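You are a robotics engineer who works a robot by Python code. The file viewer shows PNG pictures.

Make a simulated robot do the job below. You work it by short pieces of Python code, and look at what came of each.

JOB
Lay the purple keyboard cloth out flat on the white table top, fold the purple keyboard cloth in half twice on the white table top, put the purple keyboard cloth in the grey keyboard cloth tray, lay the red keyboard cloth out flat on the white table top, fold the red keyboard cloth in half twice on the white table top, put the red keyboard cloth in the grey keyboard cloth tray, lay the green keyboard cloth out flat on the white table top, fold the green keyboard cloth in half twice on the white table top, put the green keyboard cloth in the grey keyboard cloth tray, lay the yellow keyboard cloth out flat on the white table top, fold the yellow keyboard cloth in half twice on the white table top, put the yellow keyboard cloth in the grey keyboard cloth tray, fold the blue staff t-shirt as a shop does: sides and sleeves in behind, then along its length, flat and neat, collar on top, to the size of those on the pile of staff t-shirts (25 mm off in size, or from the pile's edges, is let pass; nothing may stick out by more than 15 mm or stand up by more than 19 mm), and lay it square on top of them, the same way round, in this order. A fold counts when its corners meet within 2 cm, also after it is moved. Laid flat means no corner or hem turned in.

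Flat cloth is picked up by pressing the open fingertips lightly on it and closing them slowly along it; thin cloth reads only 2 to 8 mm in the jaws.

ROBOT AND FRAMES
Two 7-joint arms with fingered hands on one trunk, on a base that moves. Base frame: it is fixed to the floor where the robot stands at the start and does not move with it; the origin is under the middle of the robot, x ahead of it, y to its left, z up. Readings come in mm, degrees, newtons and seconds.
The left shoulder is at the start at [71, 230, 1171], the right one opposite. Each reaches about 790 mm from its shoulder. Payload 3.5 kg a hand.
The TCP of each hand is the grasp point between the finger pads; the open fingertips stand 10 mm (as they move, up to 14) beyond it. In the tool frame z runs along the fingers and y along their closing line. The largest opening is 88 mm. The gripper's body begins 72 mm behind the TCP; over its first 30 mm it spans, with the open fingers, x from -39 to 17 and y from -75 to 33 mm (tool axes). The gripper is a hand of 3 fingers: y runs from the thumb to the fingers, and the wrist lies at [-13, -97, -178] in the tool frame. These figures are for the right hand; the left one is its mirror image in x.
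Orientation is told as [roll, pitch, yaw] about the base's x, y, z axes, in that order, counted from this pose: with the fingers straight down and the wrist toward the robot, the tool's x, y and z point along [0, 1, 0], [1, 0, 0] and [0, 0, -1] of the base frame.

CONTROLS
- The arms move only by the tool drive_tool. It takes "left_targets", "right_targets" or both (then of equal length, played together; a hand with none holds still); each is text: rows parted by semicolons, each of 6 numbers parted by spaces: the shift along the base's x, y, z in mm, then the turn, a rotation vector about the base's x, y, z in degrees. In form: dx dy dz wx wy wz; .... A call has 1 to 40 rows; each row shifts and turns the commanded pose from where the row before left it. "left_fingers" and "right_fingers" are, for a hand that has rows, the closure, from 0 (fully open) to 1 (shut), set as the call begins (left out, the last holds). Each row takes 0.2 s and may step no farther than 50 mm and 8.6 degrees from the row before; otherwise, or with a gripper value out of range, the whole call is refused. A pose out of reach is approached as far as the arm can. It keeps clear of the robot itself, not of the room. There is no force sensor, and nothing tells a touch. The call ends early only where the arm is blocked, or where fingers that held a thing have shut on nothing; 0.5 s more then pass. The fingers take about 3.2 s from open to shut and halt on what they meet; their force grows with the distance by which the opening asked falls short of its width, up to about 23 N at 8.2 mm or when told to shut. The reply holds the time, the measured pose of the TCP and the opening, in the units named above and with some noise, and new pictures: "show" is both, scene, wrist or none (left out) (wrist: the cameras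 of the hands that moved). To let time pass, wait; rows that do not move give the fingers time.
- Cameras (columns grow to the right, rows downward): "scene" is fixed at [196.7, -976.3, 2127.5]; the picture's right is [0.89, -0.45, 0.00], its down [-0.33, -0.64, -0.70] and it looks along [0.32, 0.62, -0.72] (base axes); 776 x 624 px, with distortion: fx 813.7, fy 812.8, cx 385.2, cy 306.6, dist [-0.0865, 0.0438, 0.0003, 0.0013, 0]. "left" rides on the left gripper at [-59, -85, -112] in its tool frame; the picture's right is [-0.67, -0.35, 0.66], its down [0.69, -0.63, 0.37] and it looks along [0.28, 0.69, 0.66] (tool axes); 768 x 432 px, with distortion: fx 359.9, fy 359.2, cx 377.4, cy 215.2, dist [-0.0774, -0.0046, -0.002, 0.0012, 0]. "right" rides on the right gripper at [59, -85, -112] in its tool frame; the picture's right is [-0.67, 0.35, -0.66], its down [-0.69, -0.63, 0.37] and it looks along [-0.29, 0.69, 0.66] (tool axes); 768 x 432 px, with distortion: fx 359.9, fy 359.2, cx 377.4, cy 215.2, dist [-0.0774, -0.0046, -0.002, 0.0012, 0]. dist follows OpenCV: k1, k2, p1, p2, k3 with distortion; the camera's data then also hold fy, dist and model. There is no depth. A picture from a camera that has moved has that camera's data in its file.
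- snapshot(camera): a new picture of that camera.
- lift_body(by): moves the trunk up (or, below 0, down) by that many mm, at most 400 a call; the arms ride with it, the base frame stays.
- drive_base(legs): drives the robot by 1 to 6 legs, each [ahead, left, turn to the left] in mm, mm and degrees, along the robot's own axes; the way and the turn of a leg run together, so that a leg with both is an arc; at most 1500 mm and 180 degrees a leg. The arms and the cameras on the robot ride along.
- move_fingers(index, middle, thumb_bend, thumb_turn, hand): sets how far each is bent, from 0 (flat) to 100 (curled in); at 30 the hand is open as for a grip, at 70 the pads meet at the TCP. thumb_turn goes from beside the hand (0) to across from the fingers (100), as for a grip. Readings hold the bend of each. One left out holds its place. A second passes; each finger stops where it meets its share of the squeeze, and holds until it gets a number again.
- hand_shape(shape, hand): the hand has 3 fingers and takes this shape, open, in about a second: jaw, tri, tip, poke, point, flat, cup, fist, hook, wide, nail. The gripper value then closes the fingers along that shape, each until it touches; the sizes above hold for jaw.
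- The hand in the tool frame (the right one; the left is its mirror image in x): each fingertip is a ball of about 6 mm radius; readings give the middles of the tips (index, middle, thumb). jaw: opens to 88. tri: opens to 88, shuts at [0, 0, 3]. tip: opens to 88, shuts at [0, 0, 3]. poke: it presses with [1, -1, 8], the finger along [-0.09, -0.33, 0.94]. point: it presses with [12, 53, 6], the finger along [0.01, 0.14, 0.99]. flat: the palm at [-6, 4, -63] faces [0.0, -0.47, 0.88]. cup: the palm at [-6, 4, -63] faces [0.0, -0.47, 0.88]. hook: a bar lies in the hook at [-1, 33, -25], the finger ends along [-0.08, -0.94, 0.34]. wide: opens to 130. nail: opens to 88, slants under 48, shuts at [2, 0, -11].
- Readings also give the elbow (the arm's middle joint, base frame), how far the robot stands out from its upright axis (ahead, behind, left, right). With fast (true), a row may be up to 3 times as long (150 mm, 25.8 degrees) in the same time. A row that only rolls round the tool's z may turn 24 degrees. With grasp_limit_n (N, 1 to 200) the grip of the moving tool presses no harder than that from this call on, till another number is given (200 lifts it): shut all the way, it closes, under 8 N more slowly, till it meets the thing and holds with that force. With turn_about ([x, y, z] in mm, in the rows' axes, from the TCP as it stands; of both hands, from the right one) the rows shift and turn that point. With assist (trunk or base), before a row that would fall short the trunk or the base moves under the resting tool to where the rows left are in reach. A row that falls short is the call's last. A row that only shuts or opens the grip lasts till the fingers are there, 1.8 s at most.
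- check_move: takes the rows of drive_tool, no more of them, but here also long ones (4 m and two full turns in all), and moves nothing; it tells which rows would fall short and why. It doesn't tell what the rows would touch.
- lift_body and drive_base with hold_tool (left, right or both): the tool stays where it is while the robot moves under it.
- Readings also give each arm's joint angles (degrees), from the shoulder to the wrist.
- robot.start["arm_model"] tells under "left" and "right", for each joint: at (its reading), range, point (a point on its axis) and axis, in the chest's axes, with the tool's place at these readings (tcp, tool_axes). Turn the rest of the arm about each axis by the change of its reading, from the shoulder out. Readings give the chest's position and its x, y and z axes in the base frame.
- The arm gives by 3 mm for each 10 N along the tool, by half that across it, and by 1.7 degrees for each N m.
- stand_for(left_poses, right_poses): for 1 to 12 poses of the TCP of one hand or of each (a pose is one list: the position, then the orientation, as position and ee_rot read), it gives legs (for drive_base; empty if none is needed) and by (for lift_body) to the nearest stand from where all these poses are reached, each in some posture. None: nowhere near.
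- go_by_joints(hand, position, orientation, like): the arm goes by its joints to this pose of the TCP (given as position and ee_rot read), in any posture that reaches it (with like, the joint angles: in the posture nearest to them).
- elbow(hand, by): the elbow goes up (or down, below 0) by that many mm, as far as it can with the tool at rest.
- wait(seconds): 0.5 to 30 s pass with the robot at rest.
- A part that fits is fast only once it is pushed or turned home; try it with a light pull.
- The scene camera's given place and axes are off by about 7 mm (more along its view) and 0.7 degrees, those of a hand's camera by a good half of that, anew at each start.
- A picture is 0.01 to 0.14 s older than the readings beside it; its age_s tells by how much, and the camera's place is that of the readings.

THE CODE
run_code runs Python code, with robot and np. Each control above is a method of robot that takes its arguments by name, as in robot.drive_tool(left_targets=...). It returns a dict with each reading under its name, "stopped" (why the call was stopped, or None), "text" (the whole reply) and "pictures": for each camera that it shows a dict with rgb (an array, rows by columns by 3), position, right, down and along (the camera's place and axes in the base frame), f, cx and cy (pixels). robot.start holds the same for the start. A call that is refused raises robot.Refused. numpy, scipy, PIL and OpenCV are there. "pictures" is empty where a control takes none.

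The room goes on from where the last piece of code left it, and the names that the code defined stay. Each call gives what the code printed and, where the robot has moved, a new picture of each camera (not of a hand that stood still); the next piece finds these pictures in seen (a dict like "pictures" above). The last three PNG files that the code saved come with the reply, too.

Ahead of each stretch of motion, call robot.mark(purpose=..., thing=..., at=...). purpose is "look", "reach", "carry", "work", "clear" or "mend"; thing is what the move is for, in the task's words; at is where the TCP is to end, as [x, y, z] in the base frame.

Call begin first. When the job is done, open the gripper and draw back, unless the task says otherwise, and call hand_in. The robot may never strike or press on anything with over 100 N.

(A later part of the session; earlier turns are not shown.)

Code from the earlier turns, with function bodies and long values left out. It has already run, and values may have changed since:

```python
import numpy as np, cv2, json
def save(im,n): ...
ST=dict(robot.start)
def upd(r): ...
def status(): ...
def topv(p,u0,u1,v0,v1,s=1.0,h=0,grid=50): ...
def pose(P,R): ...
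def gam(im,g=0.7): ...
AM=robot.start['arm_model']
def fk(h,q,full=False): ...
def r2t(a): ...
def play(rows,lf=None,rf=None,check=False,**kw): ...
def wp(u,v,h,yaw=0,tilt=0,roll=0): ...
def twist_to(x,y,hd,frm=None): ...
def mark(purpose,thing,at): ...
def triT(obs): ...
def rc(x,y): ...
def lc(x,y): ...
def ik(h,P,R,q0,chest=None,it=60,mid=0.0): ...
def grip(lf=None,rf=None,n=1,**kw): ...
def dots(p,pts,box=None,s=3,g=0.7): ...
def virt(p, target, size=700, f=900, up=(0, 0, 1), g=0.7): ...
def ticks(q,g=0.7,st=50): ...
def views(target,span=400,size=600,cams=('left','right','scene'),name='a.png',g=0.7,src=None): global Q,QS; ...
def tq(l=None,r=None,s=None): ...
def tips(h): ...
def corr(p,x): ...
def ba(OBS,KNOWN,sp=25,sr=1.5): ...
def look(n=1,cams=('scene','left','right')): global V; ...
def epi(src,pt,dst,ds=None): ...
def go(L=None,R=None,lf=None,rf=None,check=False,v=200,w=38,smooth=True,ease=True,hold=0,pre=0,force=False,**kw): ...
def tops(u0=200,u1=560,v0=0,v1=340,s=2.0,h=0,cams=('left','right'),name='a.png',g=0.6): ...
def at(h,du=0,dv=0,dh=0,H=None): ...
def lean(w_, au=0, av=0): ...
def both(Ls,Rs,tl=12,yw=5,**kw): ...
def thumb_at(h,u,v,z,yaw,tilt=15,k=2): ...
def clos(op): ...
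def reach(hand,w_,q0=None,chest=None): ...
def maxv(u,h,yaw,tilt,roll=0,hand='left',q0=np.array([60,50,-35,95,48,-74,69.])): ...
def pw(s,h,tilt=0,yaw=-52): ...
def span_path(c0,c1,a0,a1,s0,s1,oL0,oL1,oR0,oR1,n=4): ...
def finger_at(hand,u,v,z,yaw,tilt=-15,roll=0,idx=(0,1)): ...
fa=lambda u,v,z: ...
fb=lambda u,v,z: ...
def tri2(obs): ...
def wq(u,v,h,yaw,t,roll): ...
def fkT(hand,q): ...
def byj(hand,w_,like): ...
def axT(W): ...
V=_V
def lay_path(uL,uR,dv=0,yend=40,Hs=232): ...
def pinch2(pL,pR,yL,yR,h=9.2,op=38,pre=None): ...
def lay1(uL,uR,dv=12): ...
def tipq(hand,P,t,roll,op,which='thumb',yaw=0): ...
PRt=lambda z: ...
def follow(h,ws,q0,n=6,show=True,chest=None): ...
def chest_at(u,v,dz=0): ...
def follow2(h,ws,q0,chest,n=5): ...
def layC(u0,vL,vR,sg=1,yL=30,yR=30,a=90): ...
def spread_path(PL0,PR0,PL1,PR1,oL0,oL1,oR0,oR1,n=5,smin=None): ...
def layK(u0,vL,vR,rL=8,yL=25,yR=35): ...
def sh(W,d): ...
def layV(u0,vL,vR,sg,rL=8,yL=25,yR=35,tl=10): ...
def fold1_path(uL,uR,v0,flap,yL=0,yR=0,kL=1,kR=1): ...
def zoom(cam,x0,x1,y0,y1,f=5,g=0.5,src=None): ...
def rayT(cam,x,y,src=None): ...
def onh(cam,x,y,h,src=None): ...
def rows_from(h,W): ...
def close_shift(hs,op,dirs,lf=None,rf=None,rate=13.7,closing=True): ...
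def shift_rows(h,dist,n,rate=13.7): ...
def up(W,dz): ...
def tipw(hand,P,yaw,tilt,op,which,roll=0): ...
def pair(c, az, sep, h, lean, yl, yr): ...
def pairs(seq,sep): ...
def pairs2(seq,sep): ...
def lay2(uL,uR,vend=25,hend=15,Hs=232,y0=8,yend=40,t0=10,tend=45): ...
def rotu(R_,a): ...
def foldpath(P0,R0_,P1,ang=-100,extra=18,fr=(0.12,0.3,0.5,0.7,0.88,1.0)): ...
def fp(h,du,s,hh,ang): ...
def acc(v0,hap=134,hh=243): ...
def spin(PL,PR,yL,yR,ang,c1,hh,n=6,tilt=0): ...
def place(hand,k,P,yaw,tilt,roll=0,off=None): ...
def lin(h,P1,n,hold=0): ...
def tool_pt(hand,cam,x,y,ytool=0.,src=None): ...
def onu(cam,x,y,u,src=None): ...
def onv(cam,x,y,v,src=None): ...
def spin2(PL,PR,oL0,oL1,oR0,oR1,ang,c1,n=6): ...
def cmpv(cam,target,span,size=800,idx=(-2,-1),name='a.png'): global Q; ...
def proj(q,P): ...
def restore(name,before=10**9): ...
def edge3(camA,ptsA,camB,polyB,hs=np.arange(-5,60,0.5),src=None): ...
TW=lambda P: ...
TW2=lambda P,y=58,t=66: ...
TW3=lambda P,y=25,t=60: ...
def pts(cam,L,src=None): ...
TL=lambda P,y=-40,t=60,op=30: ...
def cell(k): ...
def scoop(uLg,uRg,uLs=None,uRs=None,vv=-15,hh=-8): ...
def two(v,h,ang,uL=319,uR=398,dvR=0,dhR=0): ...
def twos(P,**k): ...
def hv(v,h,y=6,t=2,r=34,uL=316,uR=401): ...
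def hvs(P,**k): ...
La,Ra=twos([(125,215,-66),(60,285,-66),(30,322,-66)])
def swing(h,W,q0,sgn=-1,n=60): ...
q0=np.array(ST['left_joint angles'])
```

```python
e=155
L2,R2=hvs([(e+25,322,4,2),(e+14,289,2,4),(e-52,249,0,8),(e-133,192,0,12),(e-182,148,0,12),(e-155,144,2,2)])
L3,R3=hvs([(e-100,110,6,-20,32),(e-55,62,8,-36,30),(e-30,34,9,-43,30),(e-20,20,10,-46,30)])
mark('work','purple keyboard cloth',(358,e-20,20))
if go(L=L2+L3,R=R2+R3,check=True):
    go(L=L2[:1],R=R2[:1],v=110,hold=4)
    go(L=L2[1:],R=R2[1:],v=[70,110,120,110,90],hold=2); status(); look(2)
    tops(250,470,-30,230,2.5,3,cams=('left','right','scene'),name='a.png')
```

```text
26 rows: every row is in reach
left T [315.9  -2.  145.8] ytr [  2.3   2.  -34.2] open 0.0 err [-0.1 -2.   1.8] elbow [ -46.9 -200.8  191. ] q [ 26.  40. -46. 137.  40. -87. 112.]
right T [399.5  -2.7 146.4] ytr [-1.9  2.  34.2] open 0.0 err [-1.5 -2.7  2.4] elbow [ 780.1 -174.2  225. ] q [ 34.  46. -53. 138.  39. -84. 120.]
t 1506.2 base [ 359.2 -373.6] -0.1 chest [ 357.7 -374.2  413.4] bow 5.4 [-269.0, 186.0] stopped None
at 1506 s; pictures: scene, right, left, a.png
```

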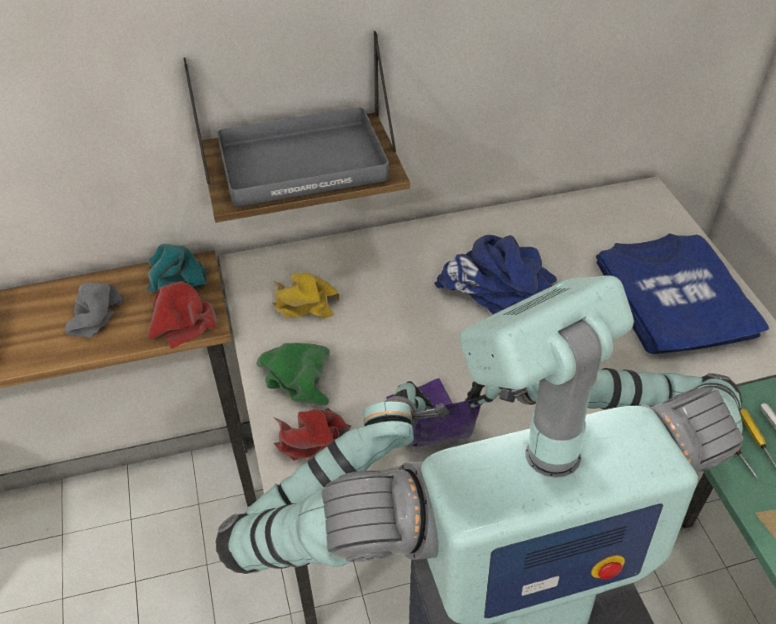

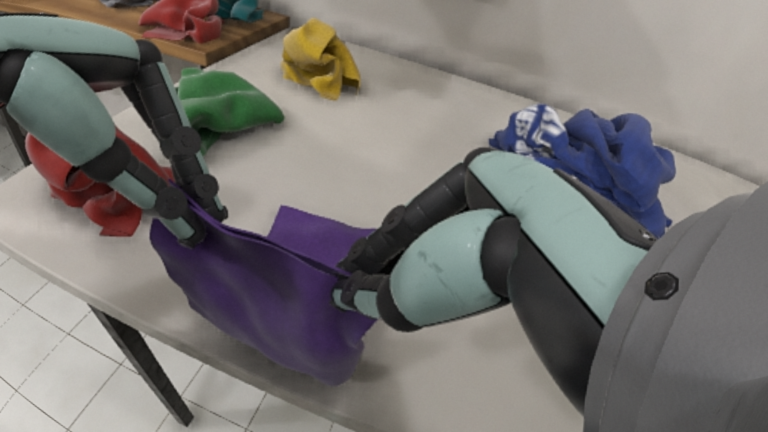

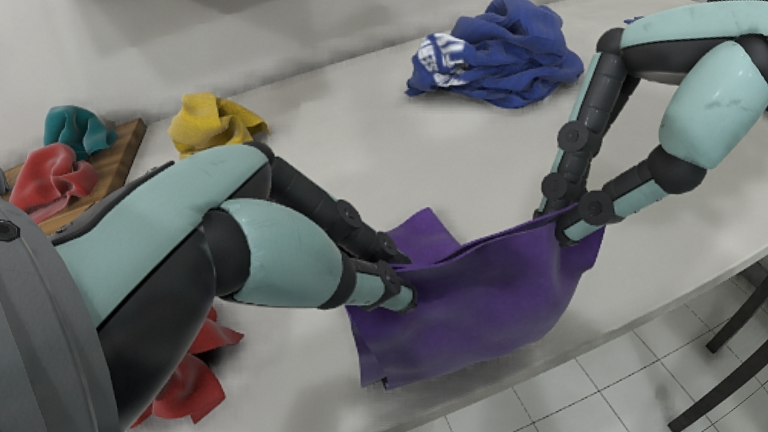

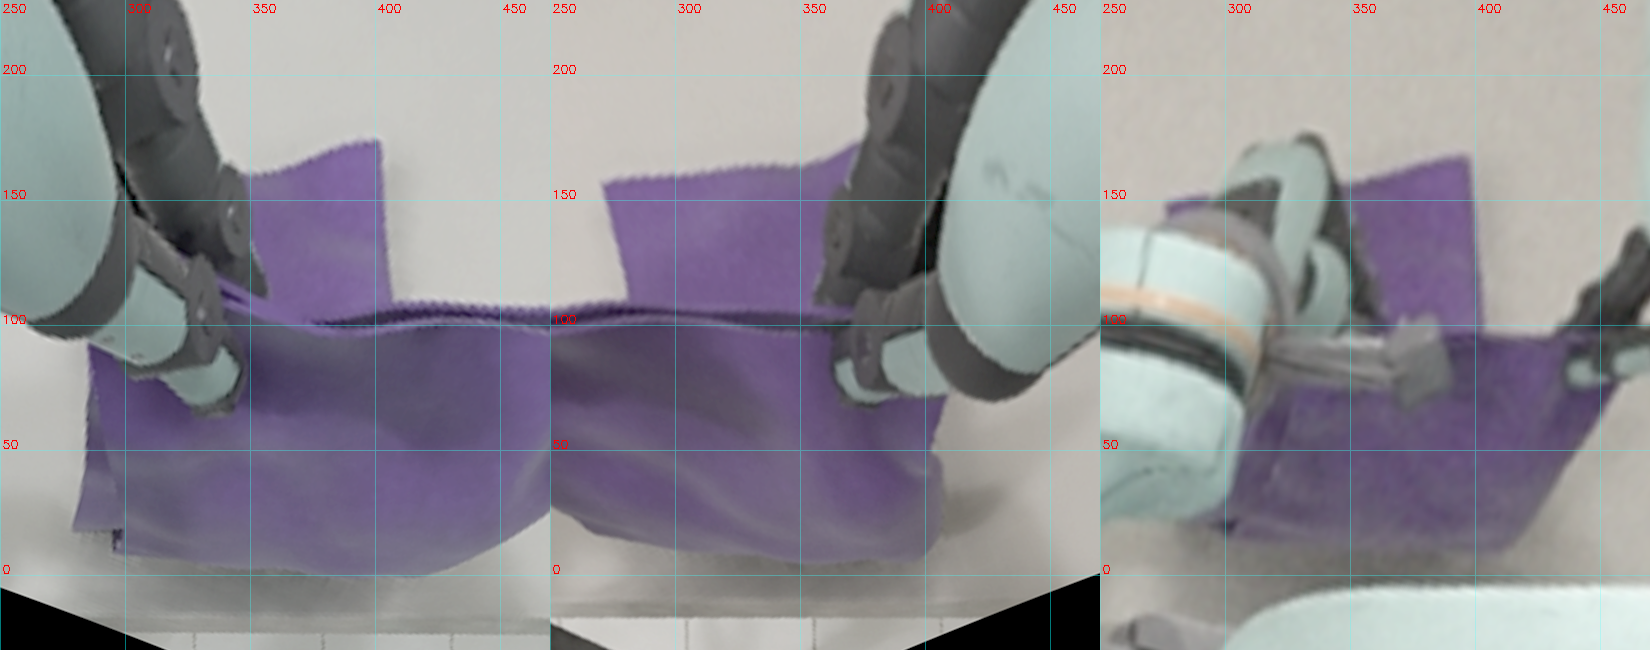

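```python
L=[wp(311,52,110,8,-20,-32),wp(306,98,62,12,-36,-30),wp(303,122,36,14,-43,-30)]
R=[wp(394,57,112,-4,-20,32),wp(388,107,63,-4,-36,30),wp(385,133,36,-4,-43,30)]
if go(L=L+[wp(302,138,20,15,-46,-30)],R=R+[wp(384,150,20,-4,-46,30)],check=True):
    go(L=L,R=R,v=[100,90,60],hold=2); status(); look(2)
    tops(240,440,-20,200,3,3,cams=('left','right','scene'),name='a.png')
```

```text
8 rows: every row is in reach
left T [302.3 120.6  37. ] ytr [ 13.7 -43.1 -30.2] open 0.0 err [-0.7 -1.4  1. ] elbow [  25.6 -108.   222. ] q [ 46.  28. -41.  78.  88. -88.  98.]
right T [383.8 131.2  37.8] ytr [ -3.8 -42.9  30.2] open 0.0 err [-1.2 -1.8  1.8] elbow [662.7 -72.  256. ] q [ 56.  26. -53.  66.  97. -82.  86.]
t 1509.2 base [ 359.2 -373.5] -0.1 chest [ 357.5 -371.9  413.4] bow 5.5 [-269.0, 186.0] stopped None
at 1509 s; pictures: scene, right, left, a.png
```

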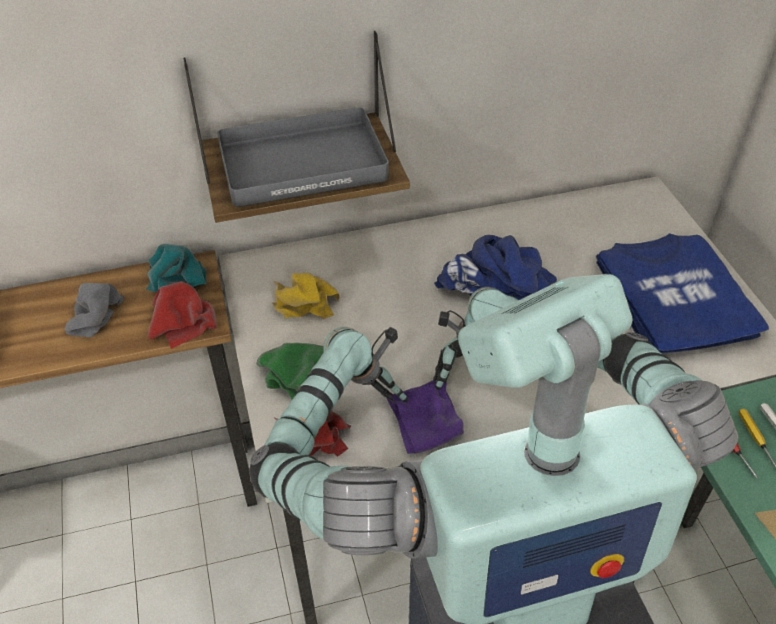

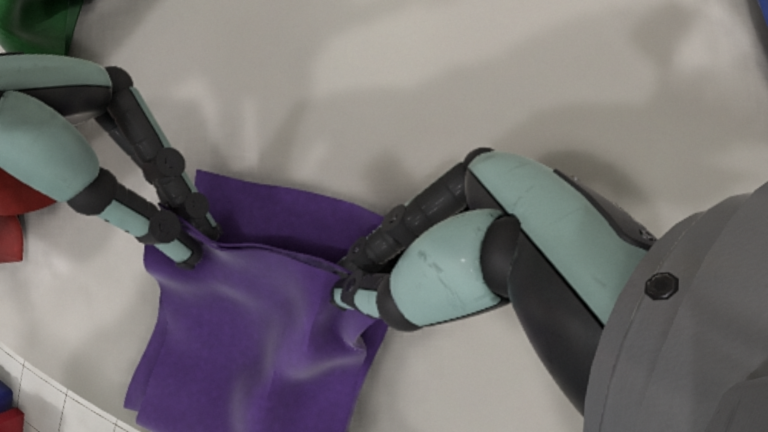

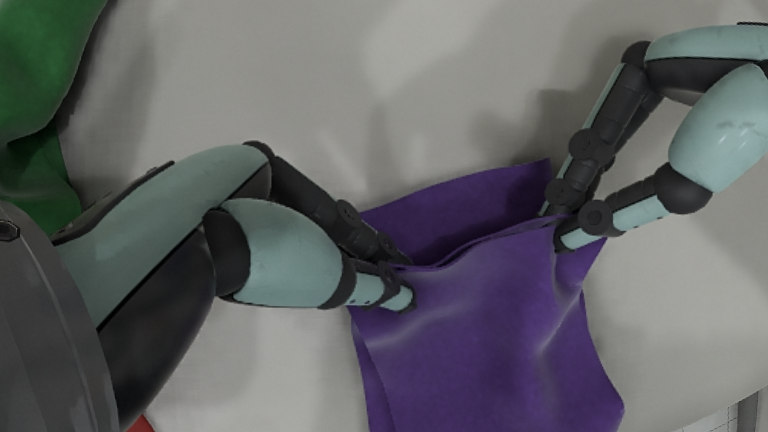

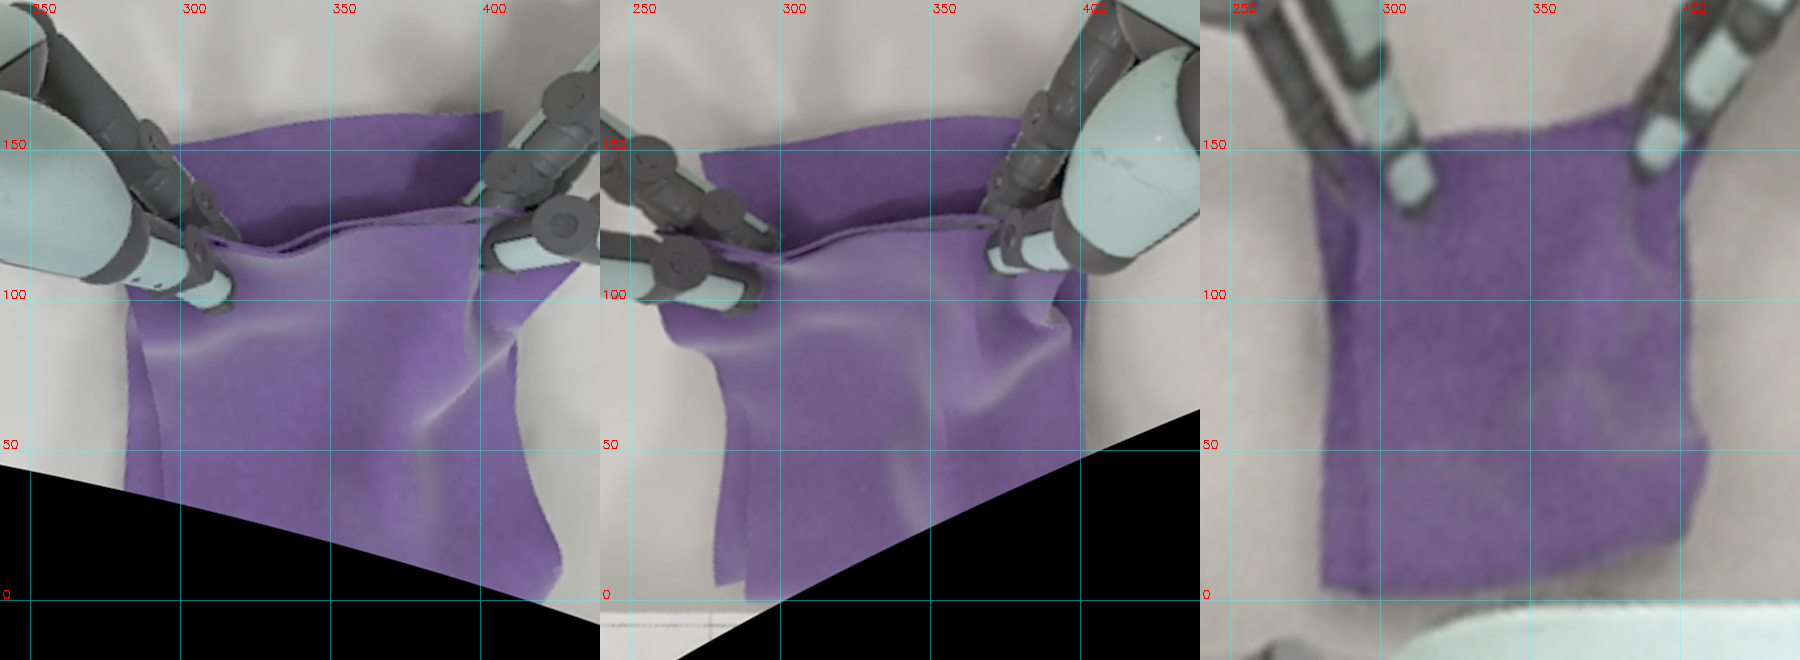

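```python
go(L=[wp(302,132,20,15,-46,-30)],R=[wp(386,146,20,-4,-46,30)],v=40,hold=2); status(); print(tips('left'),tips('right')); look(2)
tops(240,440,-20,200,3,3,cams=('left','right','scene'),name='a.png')
views((285,140,12),80,600,name='b.png')
```

```text
left T [302.3 131.4  21.3] ytr [ 14.8 -45.9 -30. ] open 0.0 err [ 0.3 -0.6  1.3] elbow [  41.5 -100.6  223. ] q [ 48.  25. -41.  69.  90. -87.  94.]
right T [384.7 144.3  21.2] ytr [ -3.9 -46.1  29.9] open 0.0 err [-1.3 -1.7  1.2] elbow [635.6 -64.4 258. ] q [ 59.  21. -52.  54. 101. -83.  79.]
t 1510.6 base [ 359.2 -373.5] -0.1 chest [ 357.4 -371.6  413.4] bow 5.5 [-269.0, 186.0] stopped None
[[308.5 135.8  18.1]
 [297.2 124.3  13.4]
 [306.3 126.   23.2]] [[379.3 146.1  20.5]
 [392.1 137.6  15.7]
 [382.  139.2  24.2]]
at 1511 s; pictures: scene, right, left, a.png, b.png
```

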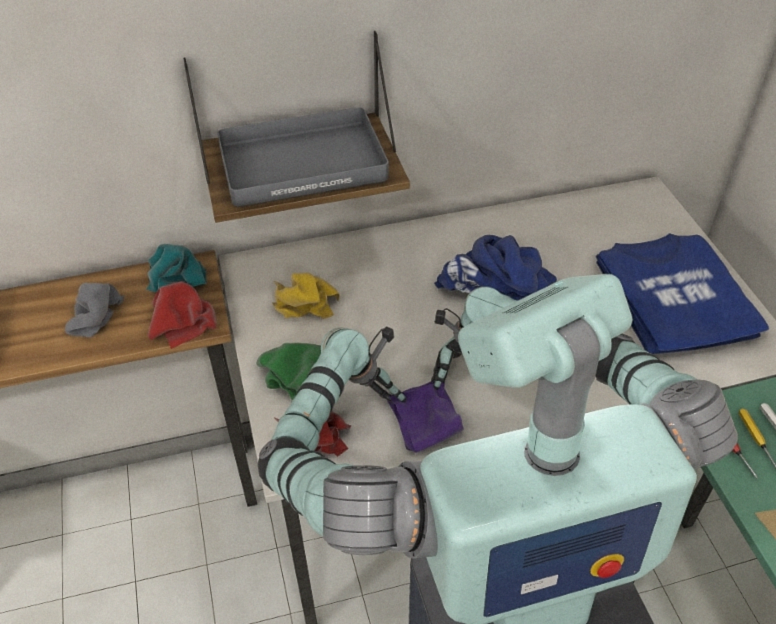

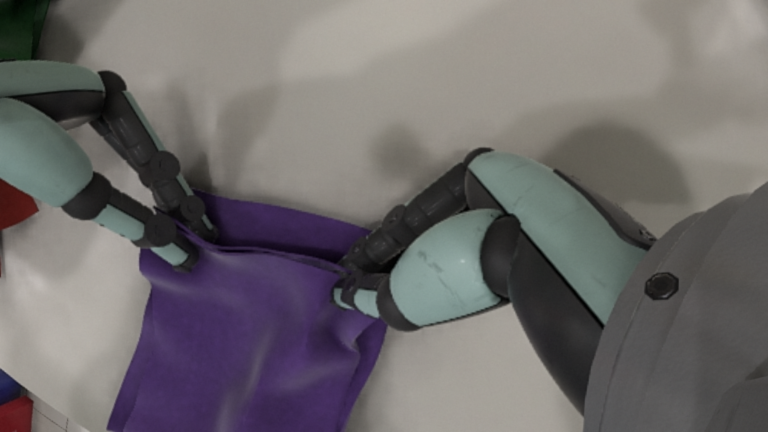

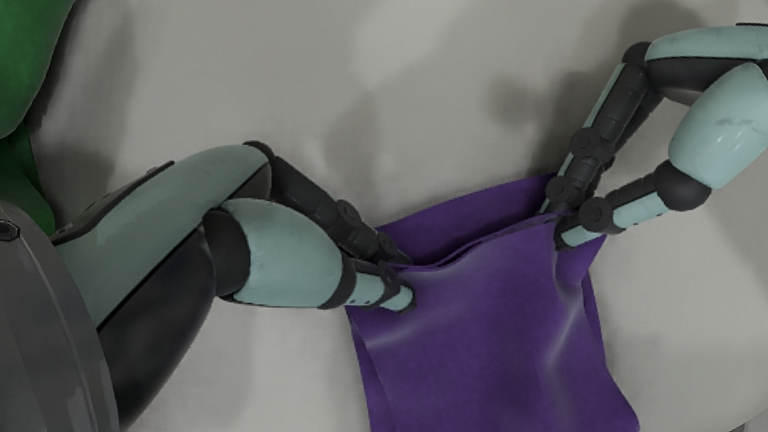

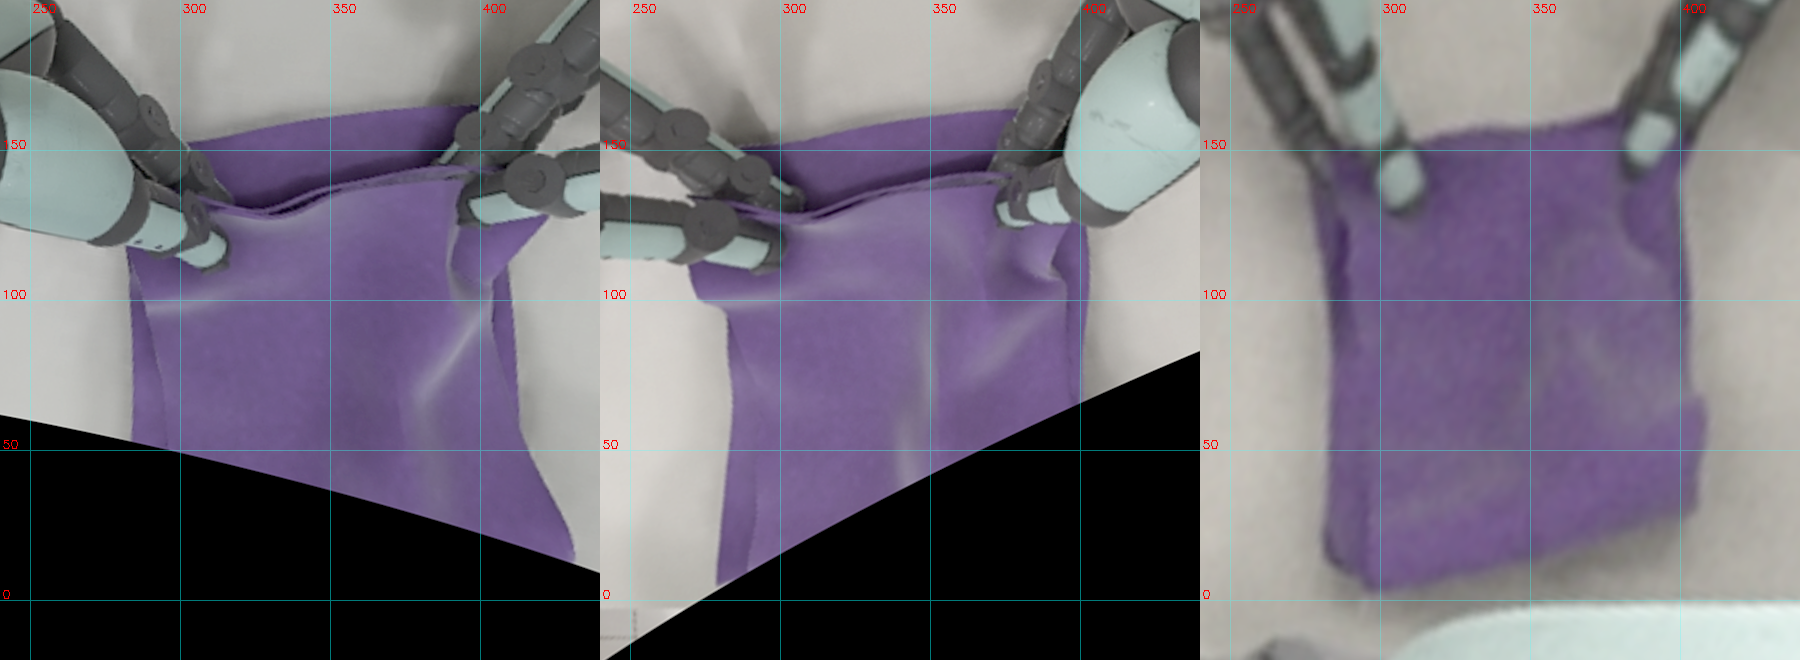

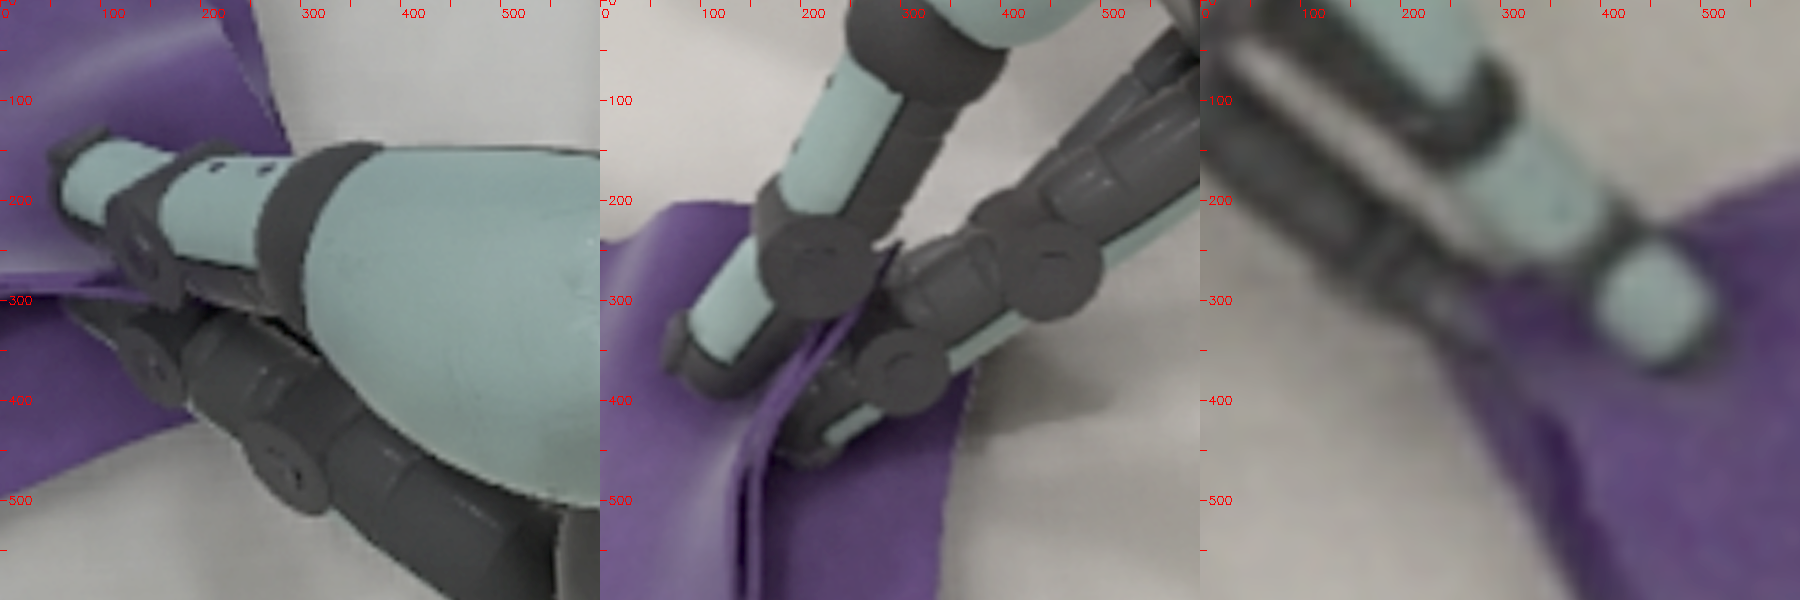

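```python
go(L=at('left',0,3,-1),R=at('right',0,3,-1),v=25)
mark('clear','purple keyboard cloth',(275,175,58))
upd(robot.move_fingers(hand='left',index=70,middle=70,thumb_bend=48)); upd(robot.move_fingers(hand='right',index=70,middle=70,thumb_bend=48))
L=[at('left',-10,12,1),at('left',-26,28,10),at('left',-34,32,38)]
R=[at('right',8,12,1),at('right',22,28,10),at('right',30,32,38)]
go(L=L,R=R,v=50,hold=2); status(); look(2)
tops(240,440,0,220,3,5,cams=('left','right','scene'),name='a.png')
views((280,160,8),80,600,name='b.png')
```

```text
left T [267.3 166.4  58.4] ytr [ 14.8 -45.9 -29.9] open 22.1 err [-0.7 -0.6  1.4] elbow [ 33.7 -82.9 249. ] q [ 52.  28. -38.  64.  96. -92.  91.]
right T [415.4 180.4  58.4] ytr [ -4.  -46.1  29.9] open 22.2 err [-0.6 -0.6  1.4] elbow [633.5 -49.5 285. ] q [ 64.  22. -48.  46. 106. -89.  75.]
t 1515.6 base [ 359.2 -373.5] -0.1 chest [ 357.4 -371.2  413.4] bow 5.5 [-269.0, 186.0] stopped None
at 1516 s; pictures: scene, right, left, a.png, b.png
```

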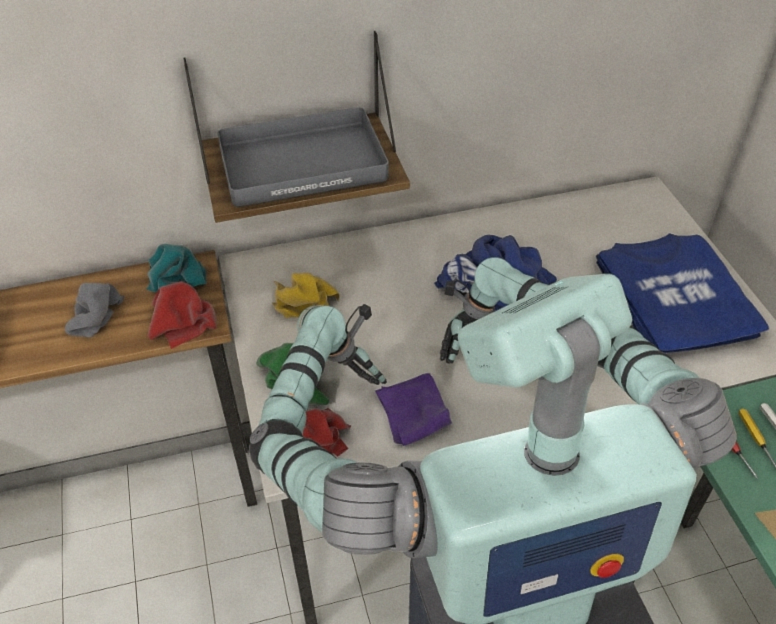

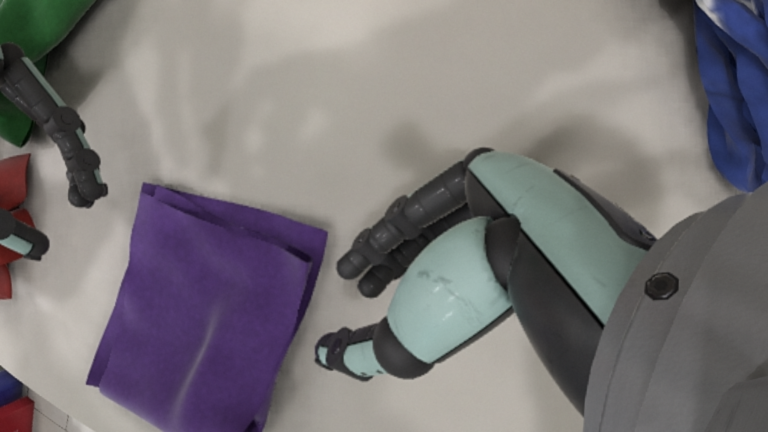

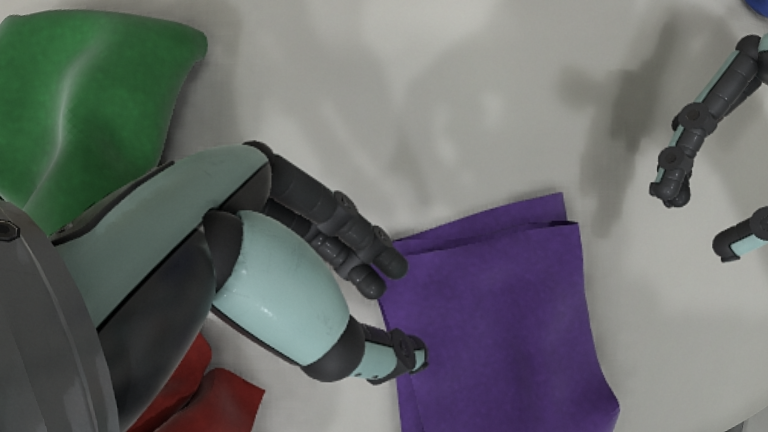

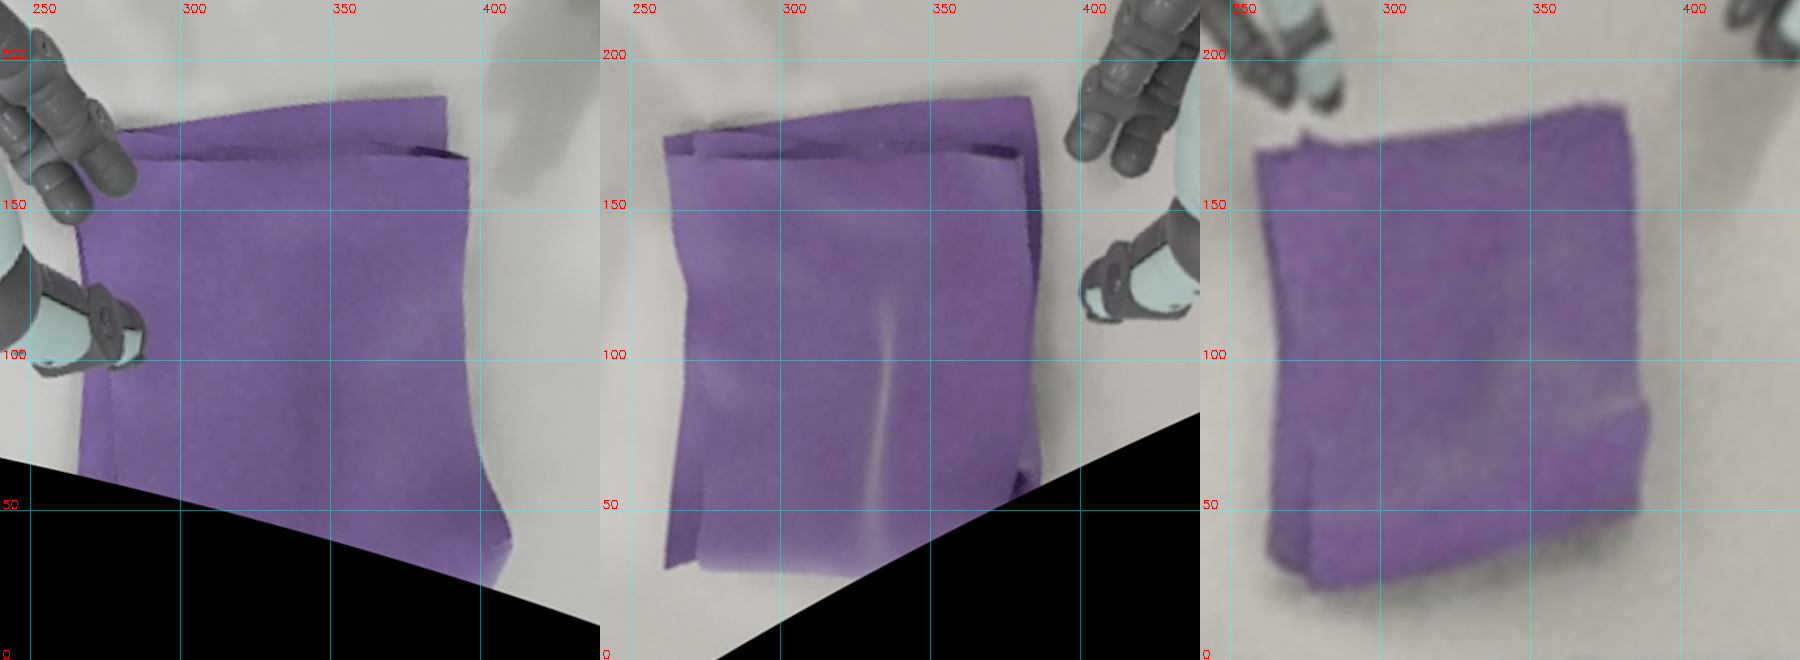

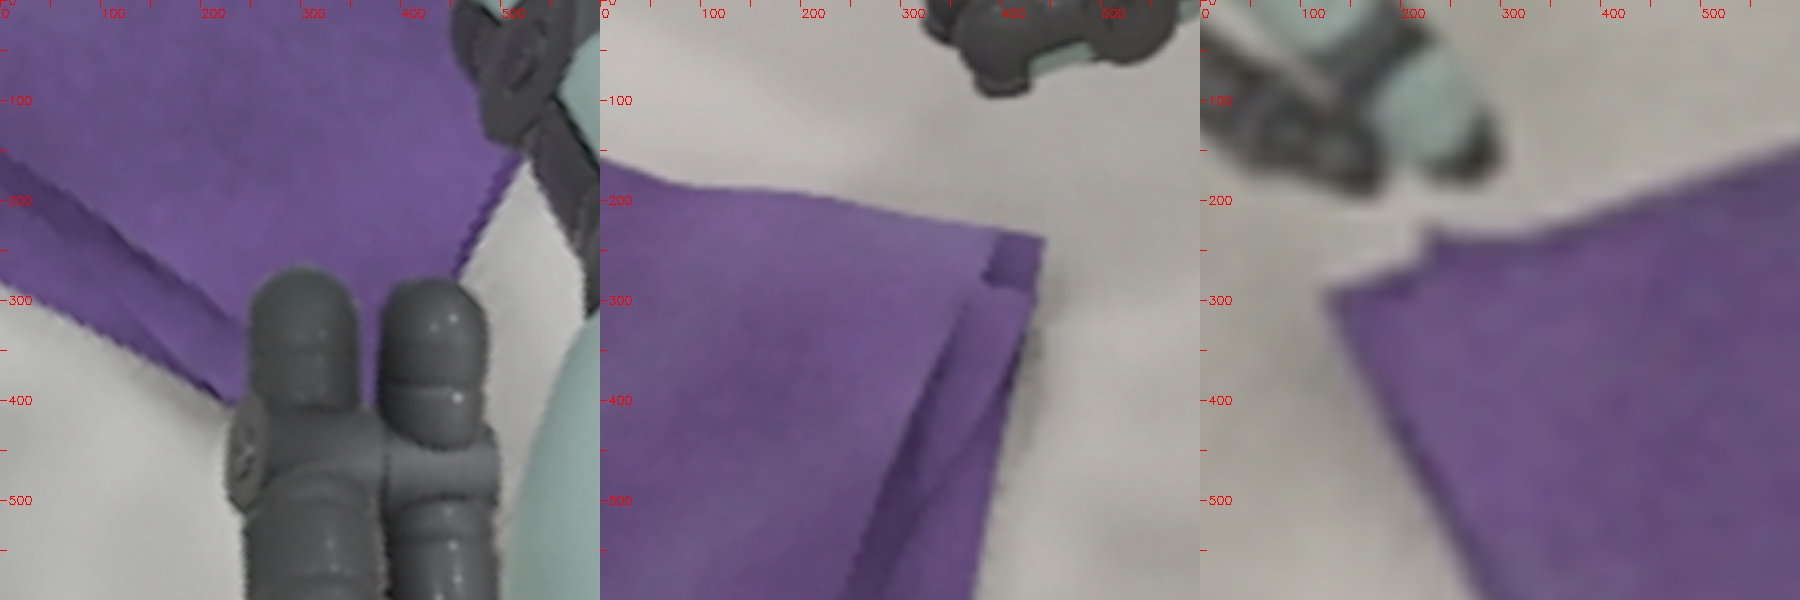

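```python
def spin1(h,P0,y0,ang,P1,hh,n=10,tilt=3,late=0.0):
    W=[]
    for k in range(n+1):
        t=k/n; s=np.clip((t-late)/(1-late),0,1); s=s*s*(3-2*s)
        W.append(wp(*(np.array(P0)*(1-s)+np.array(P1)*s),hh,y0+ang*t,tilt,0))
    return W
W=spin1('right',(324,120),-45,176,(358,15),11.3,tilt=2,late=0.3)
L=[wp(250,120,85,-5,-20,-20),wp(235,40,85,-25,25,-8),wp(225,-5,70,-35,42,0)]
R=[wp(390,150,75,-18,-25,15),wp(340,125,60,-40,0,0),up(W[0],22)]
mark('work','purple keyboard cloth',(358,15,11))
go(L=L,R=R,check=True)
go(L=L+[L[-1]]*len(W),R=R+W,check=True)
```

```text
16 rows: every row is in reach
39 rows: every row is in reach
at 1516 s; pictures: scene
```

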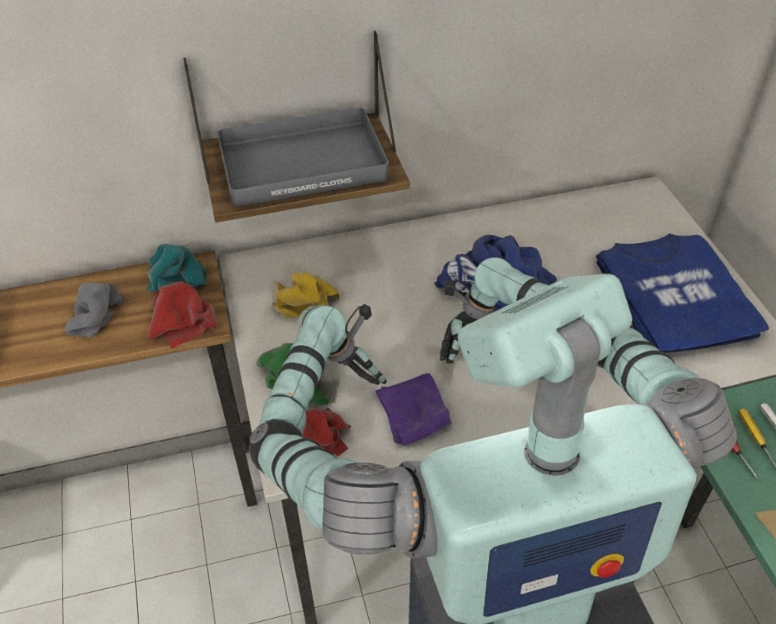

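```python
W=spin1('right',(324,120),-45,176,(358,74),11.0,tilt=2,late=0.25)
go(L=L,R=R,lf=clos(50),rf=clos(40),v=130,hold=1)
go(R=W[0],v=35,hold=1); print(tips('right'))
go(R=W[1:],w=32,v=80,hold=1); status(); look(2)
tops(260,460,-30,200,3,5,cams=('right','scene'),name='a.png')
```

```text
[[338.1 142.4  10.3]
 [348.4 131.2  11.3]
 [304.7 101.2  11. ]]
left T [224.6  -5.   71.1] ytr [-35.1  41.9   0.2] open 48.6 err [-0.4  0.   1.1] elbow [ -74.4 -377.2  180. ] q [ -8.  42. -31. 124.  -9. -12.  42.]
right T [358.2  73.5  13.7] ytr [131.4   2.    0. ] open 40.4 err [ 0.2 -0.5  2.7] elbow [559.3 -17.  385. ] q [  92.   14. -129.   56.  -19.   63.   41.]
t 1528.4 base [ 359.2 -373.5] -0.1 chest [ 356.7 -373.3  412.8] bow 5.4 [-269.0, 186.0] stopped None
at 1528 s; pictures: scene, right, left, a.png
```

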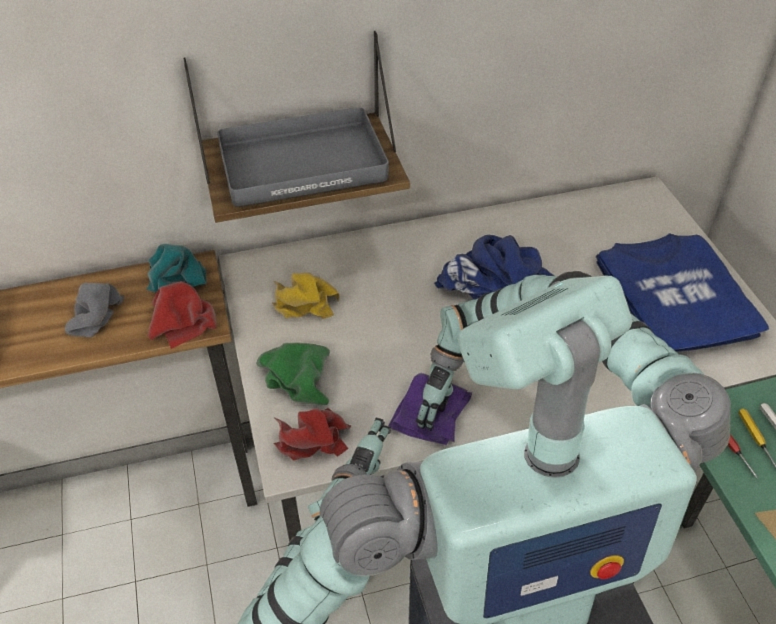

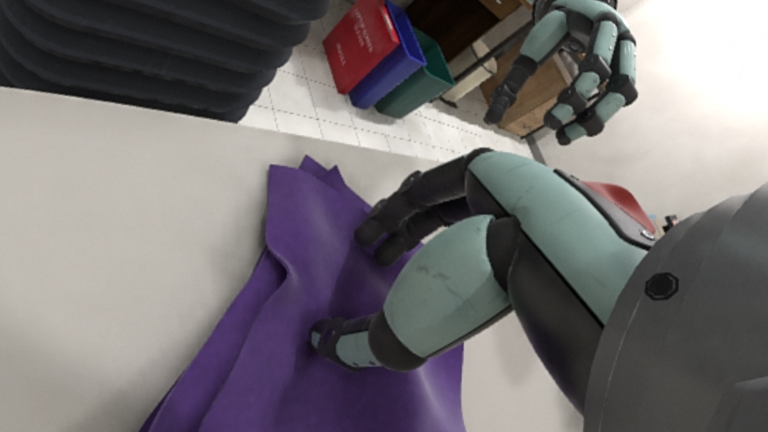

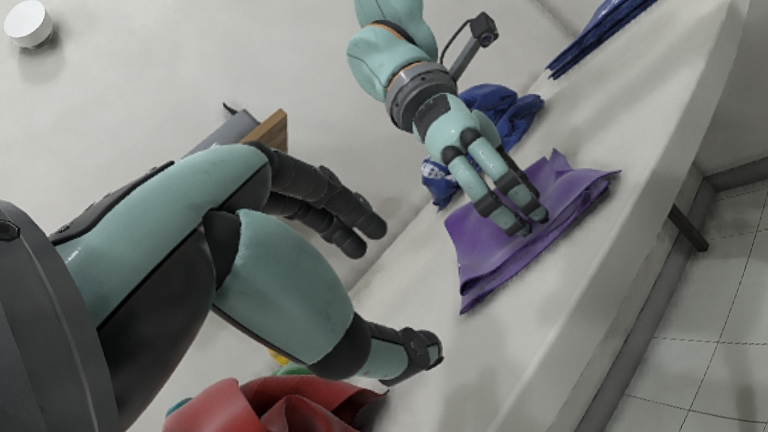

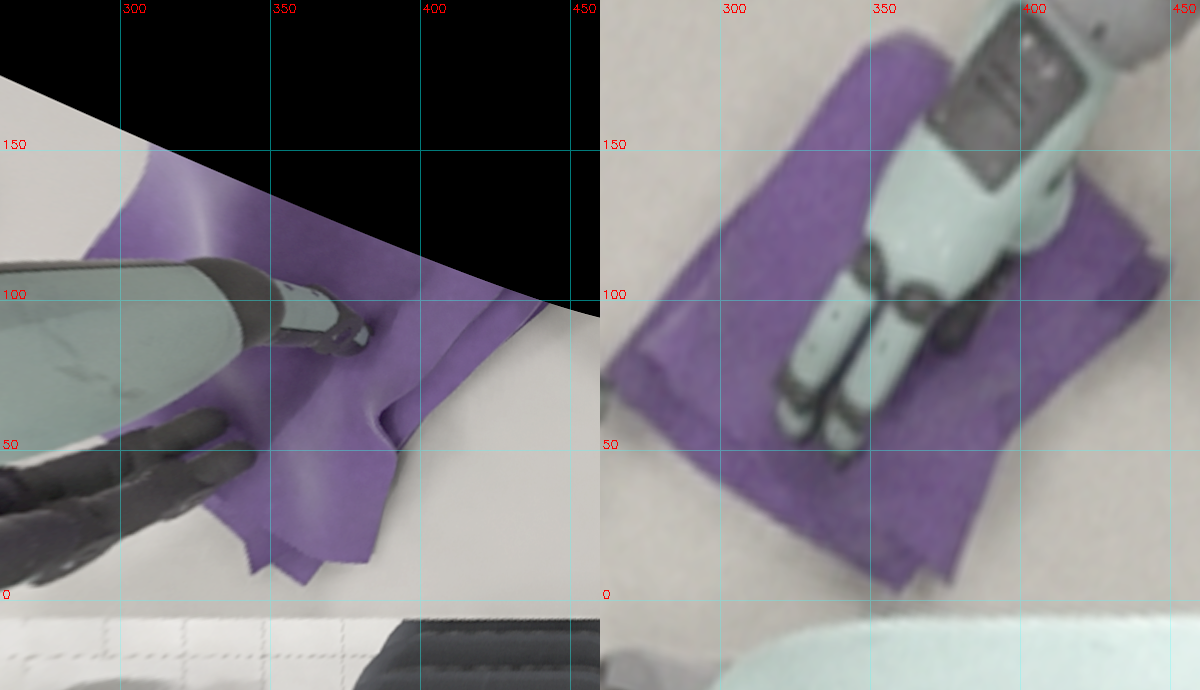

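```python
mark('mend','purple keyboard cloth',(358,74,11))
ims=[]
for y in (119,107):
    go(R=wp(358,74,11,y,2,0),w=12,hold=2); look(2)
    ims.append(np.hstack([gam(topv(V[c],250,460,-15,195,2.1,6),0.6) for c in ('right','scene')]))
save(np.hstack(ims),'a.png'); status()
views((355,15,8),110,600,name='b.png')
```

```text
left T [224.5  -4.9  71. ] ytr [-35.1  41.9   0.1] open 48.6 err [-0.5  0.1  1. ] elbow [ -74.6 -376.3  180. ] q [ -8.  42. -31. 124.  -9. -12.  42.]
right T [357.7  73.3  14.2] ytr [107.2   1.8   0. ] open 39.8 err [-0.3 -0.7  3.2] elbow [596.1 -12.4 405. ] q [  94.   23. -128.   72.   -6.   36.   61.]
t 1532.5 base [ 359.2 -373.5] -0.1 chest [ 356.5 -373.3  412.8] bow 5.4 [-269.0, 186.0] stopped None
at 1533 s; pictures: scene, right, a.png, b.png
```

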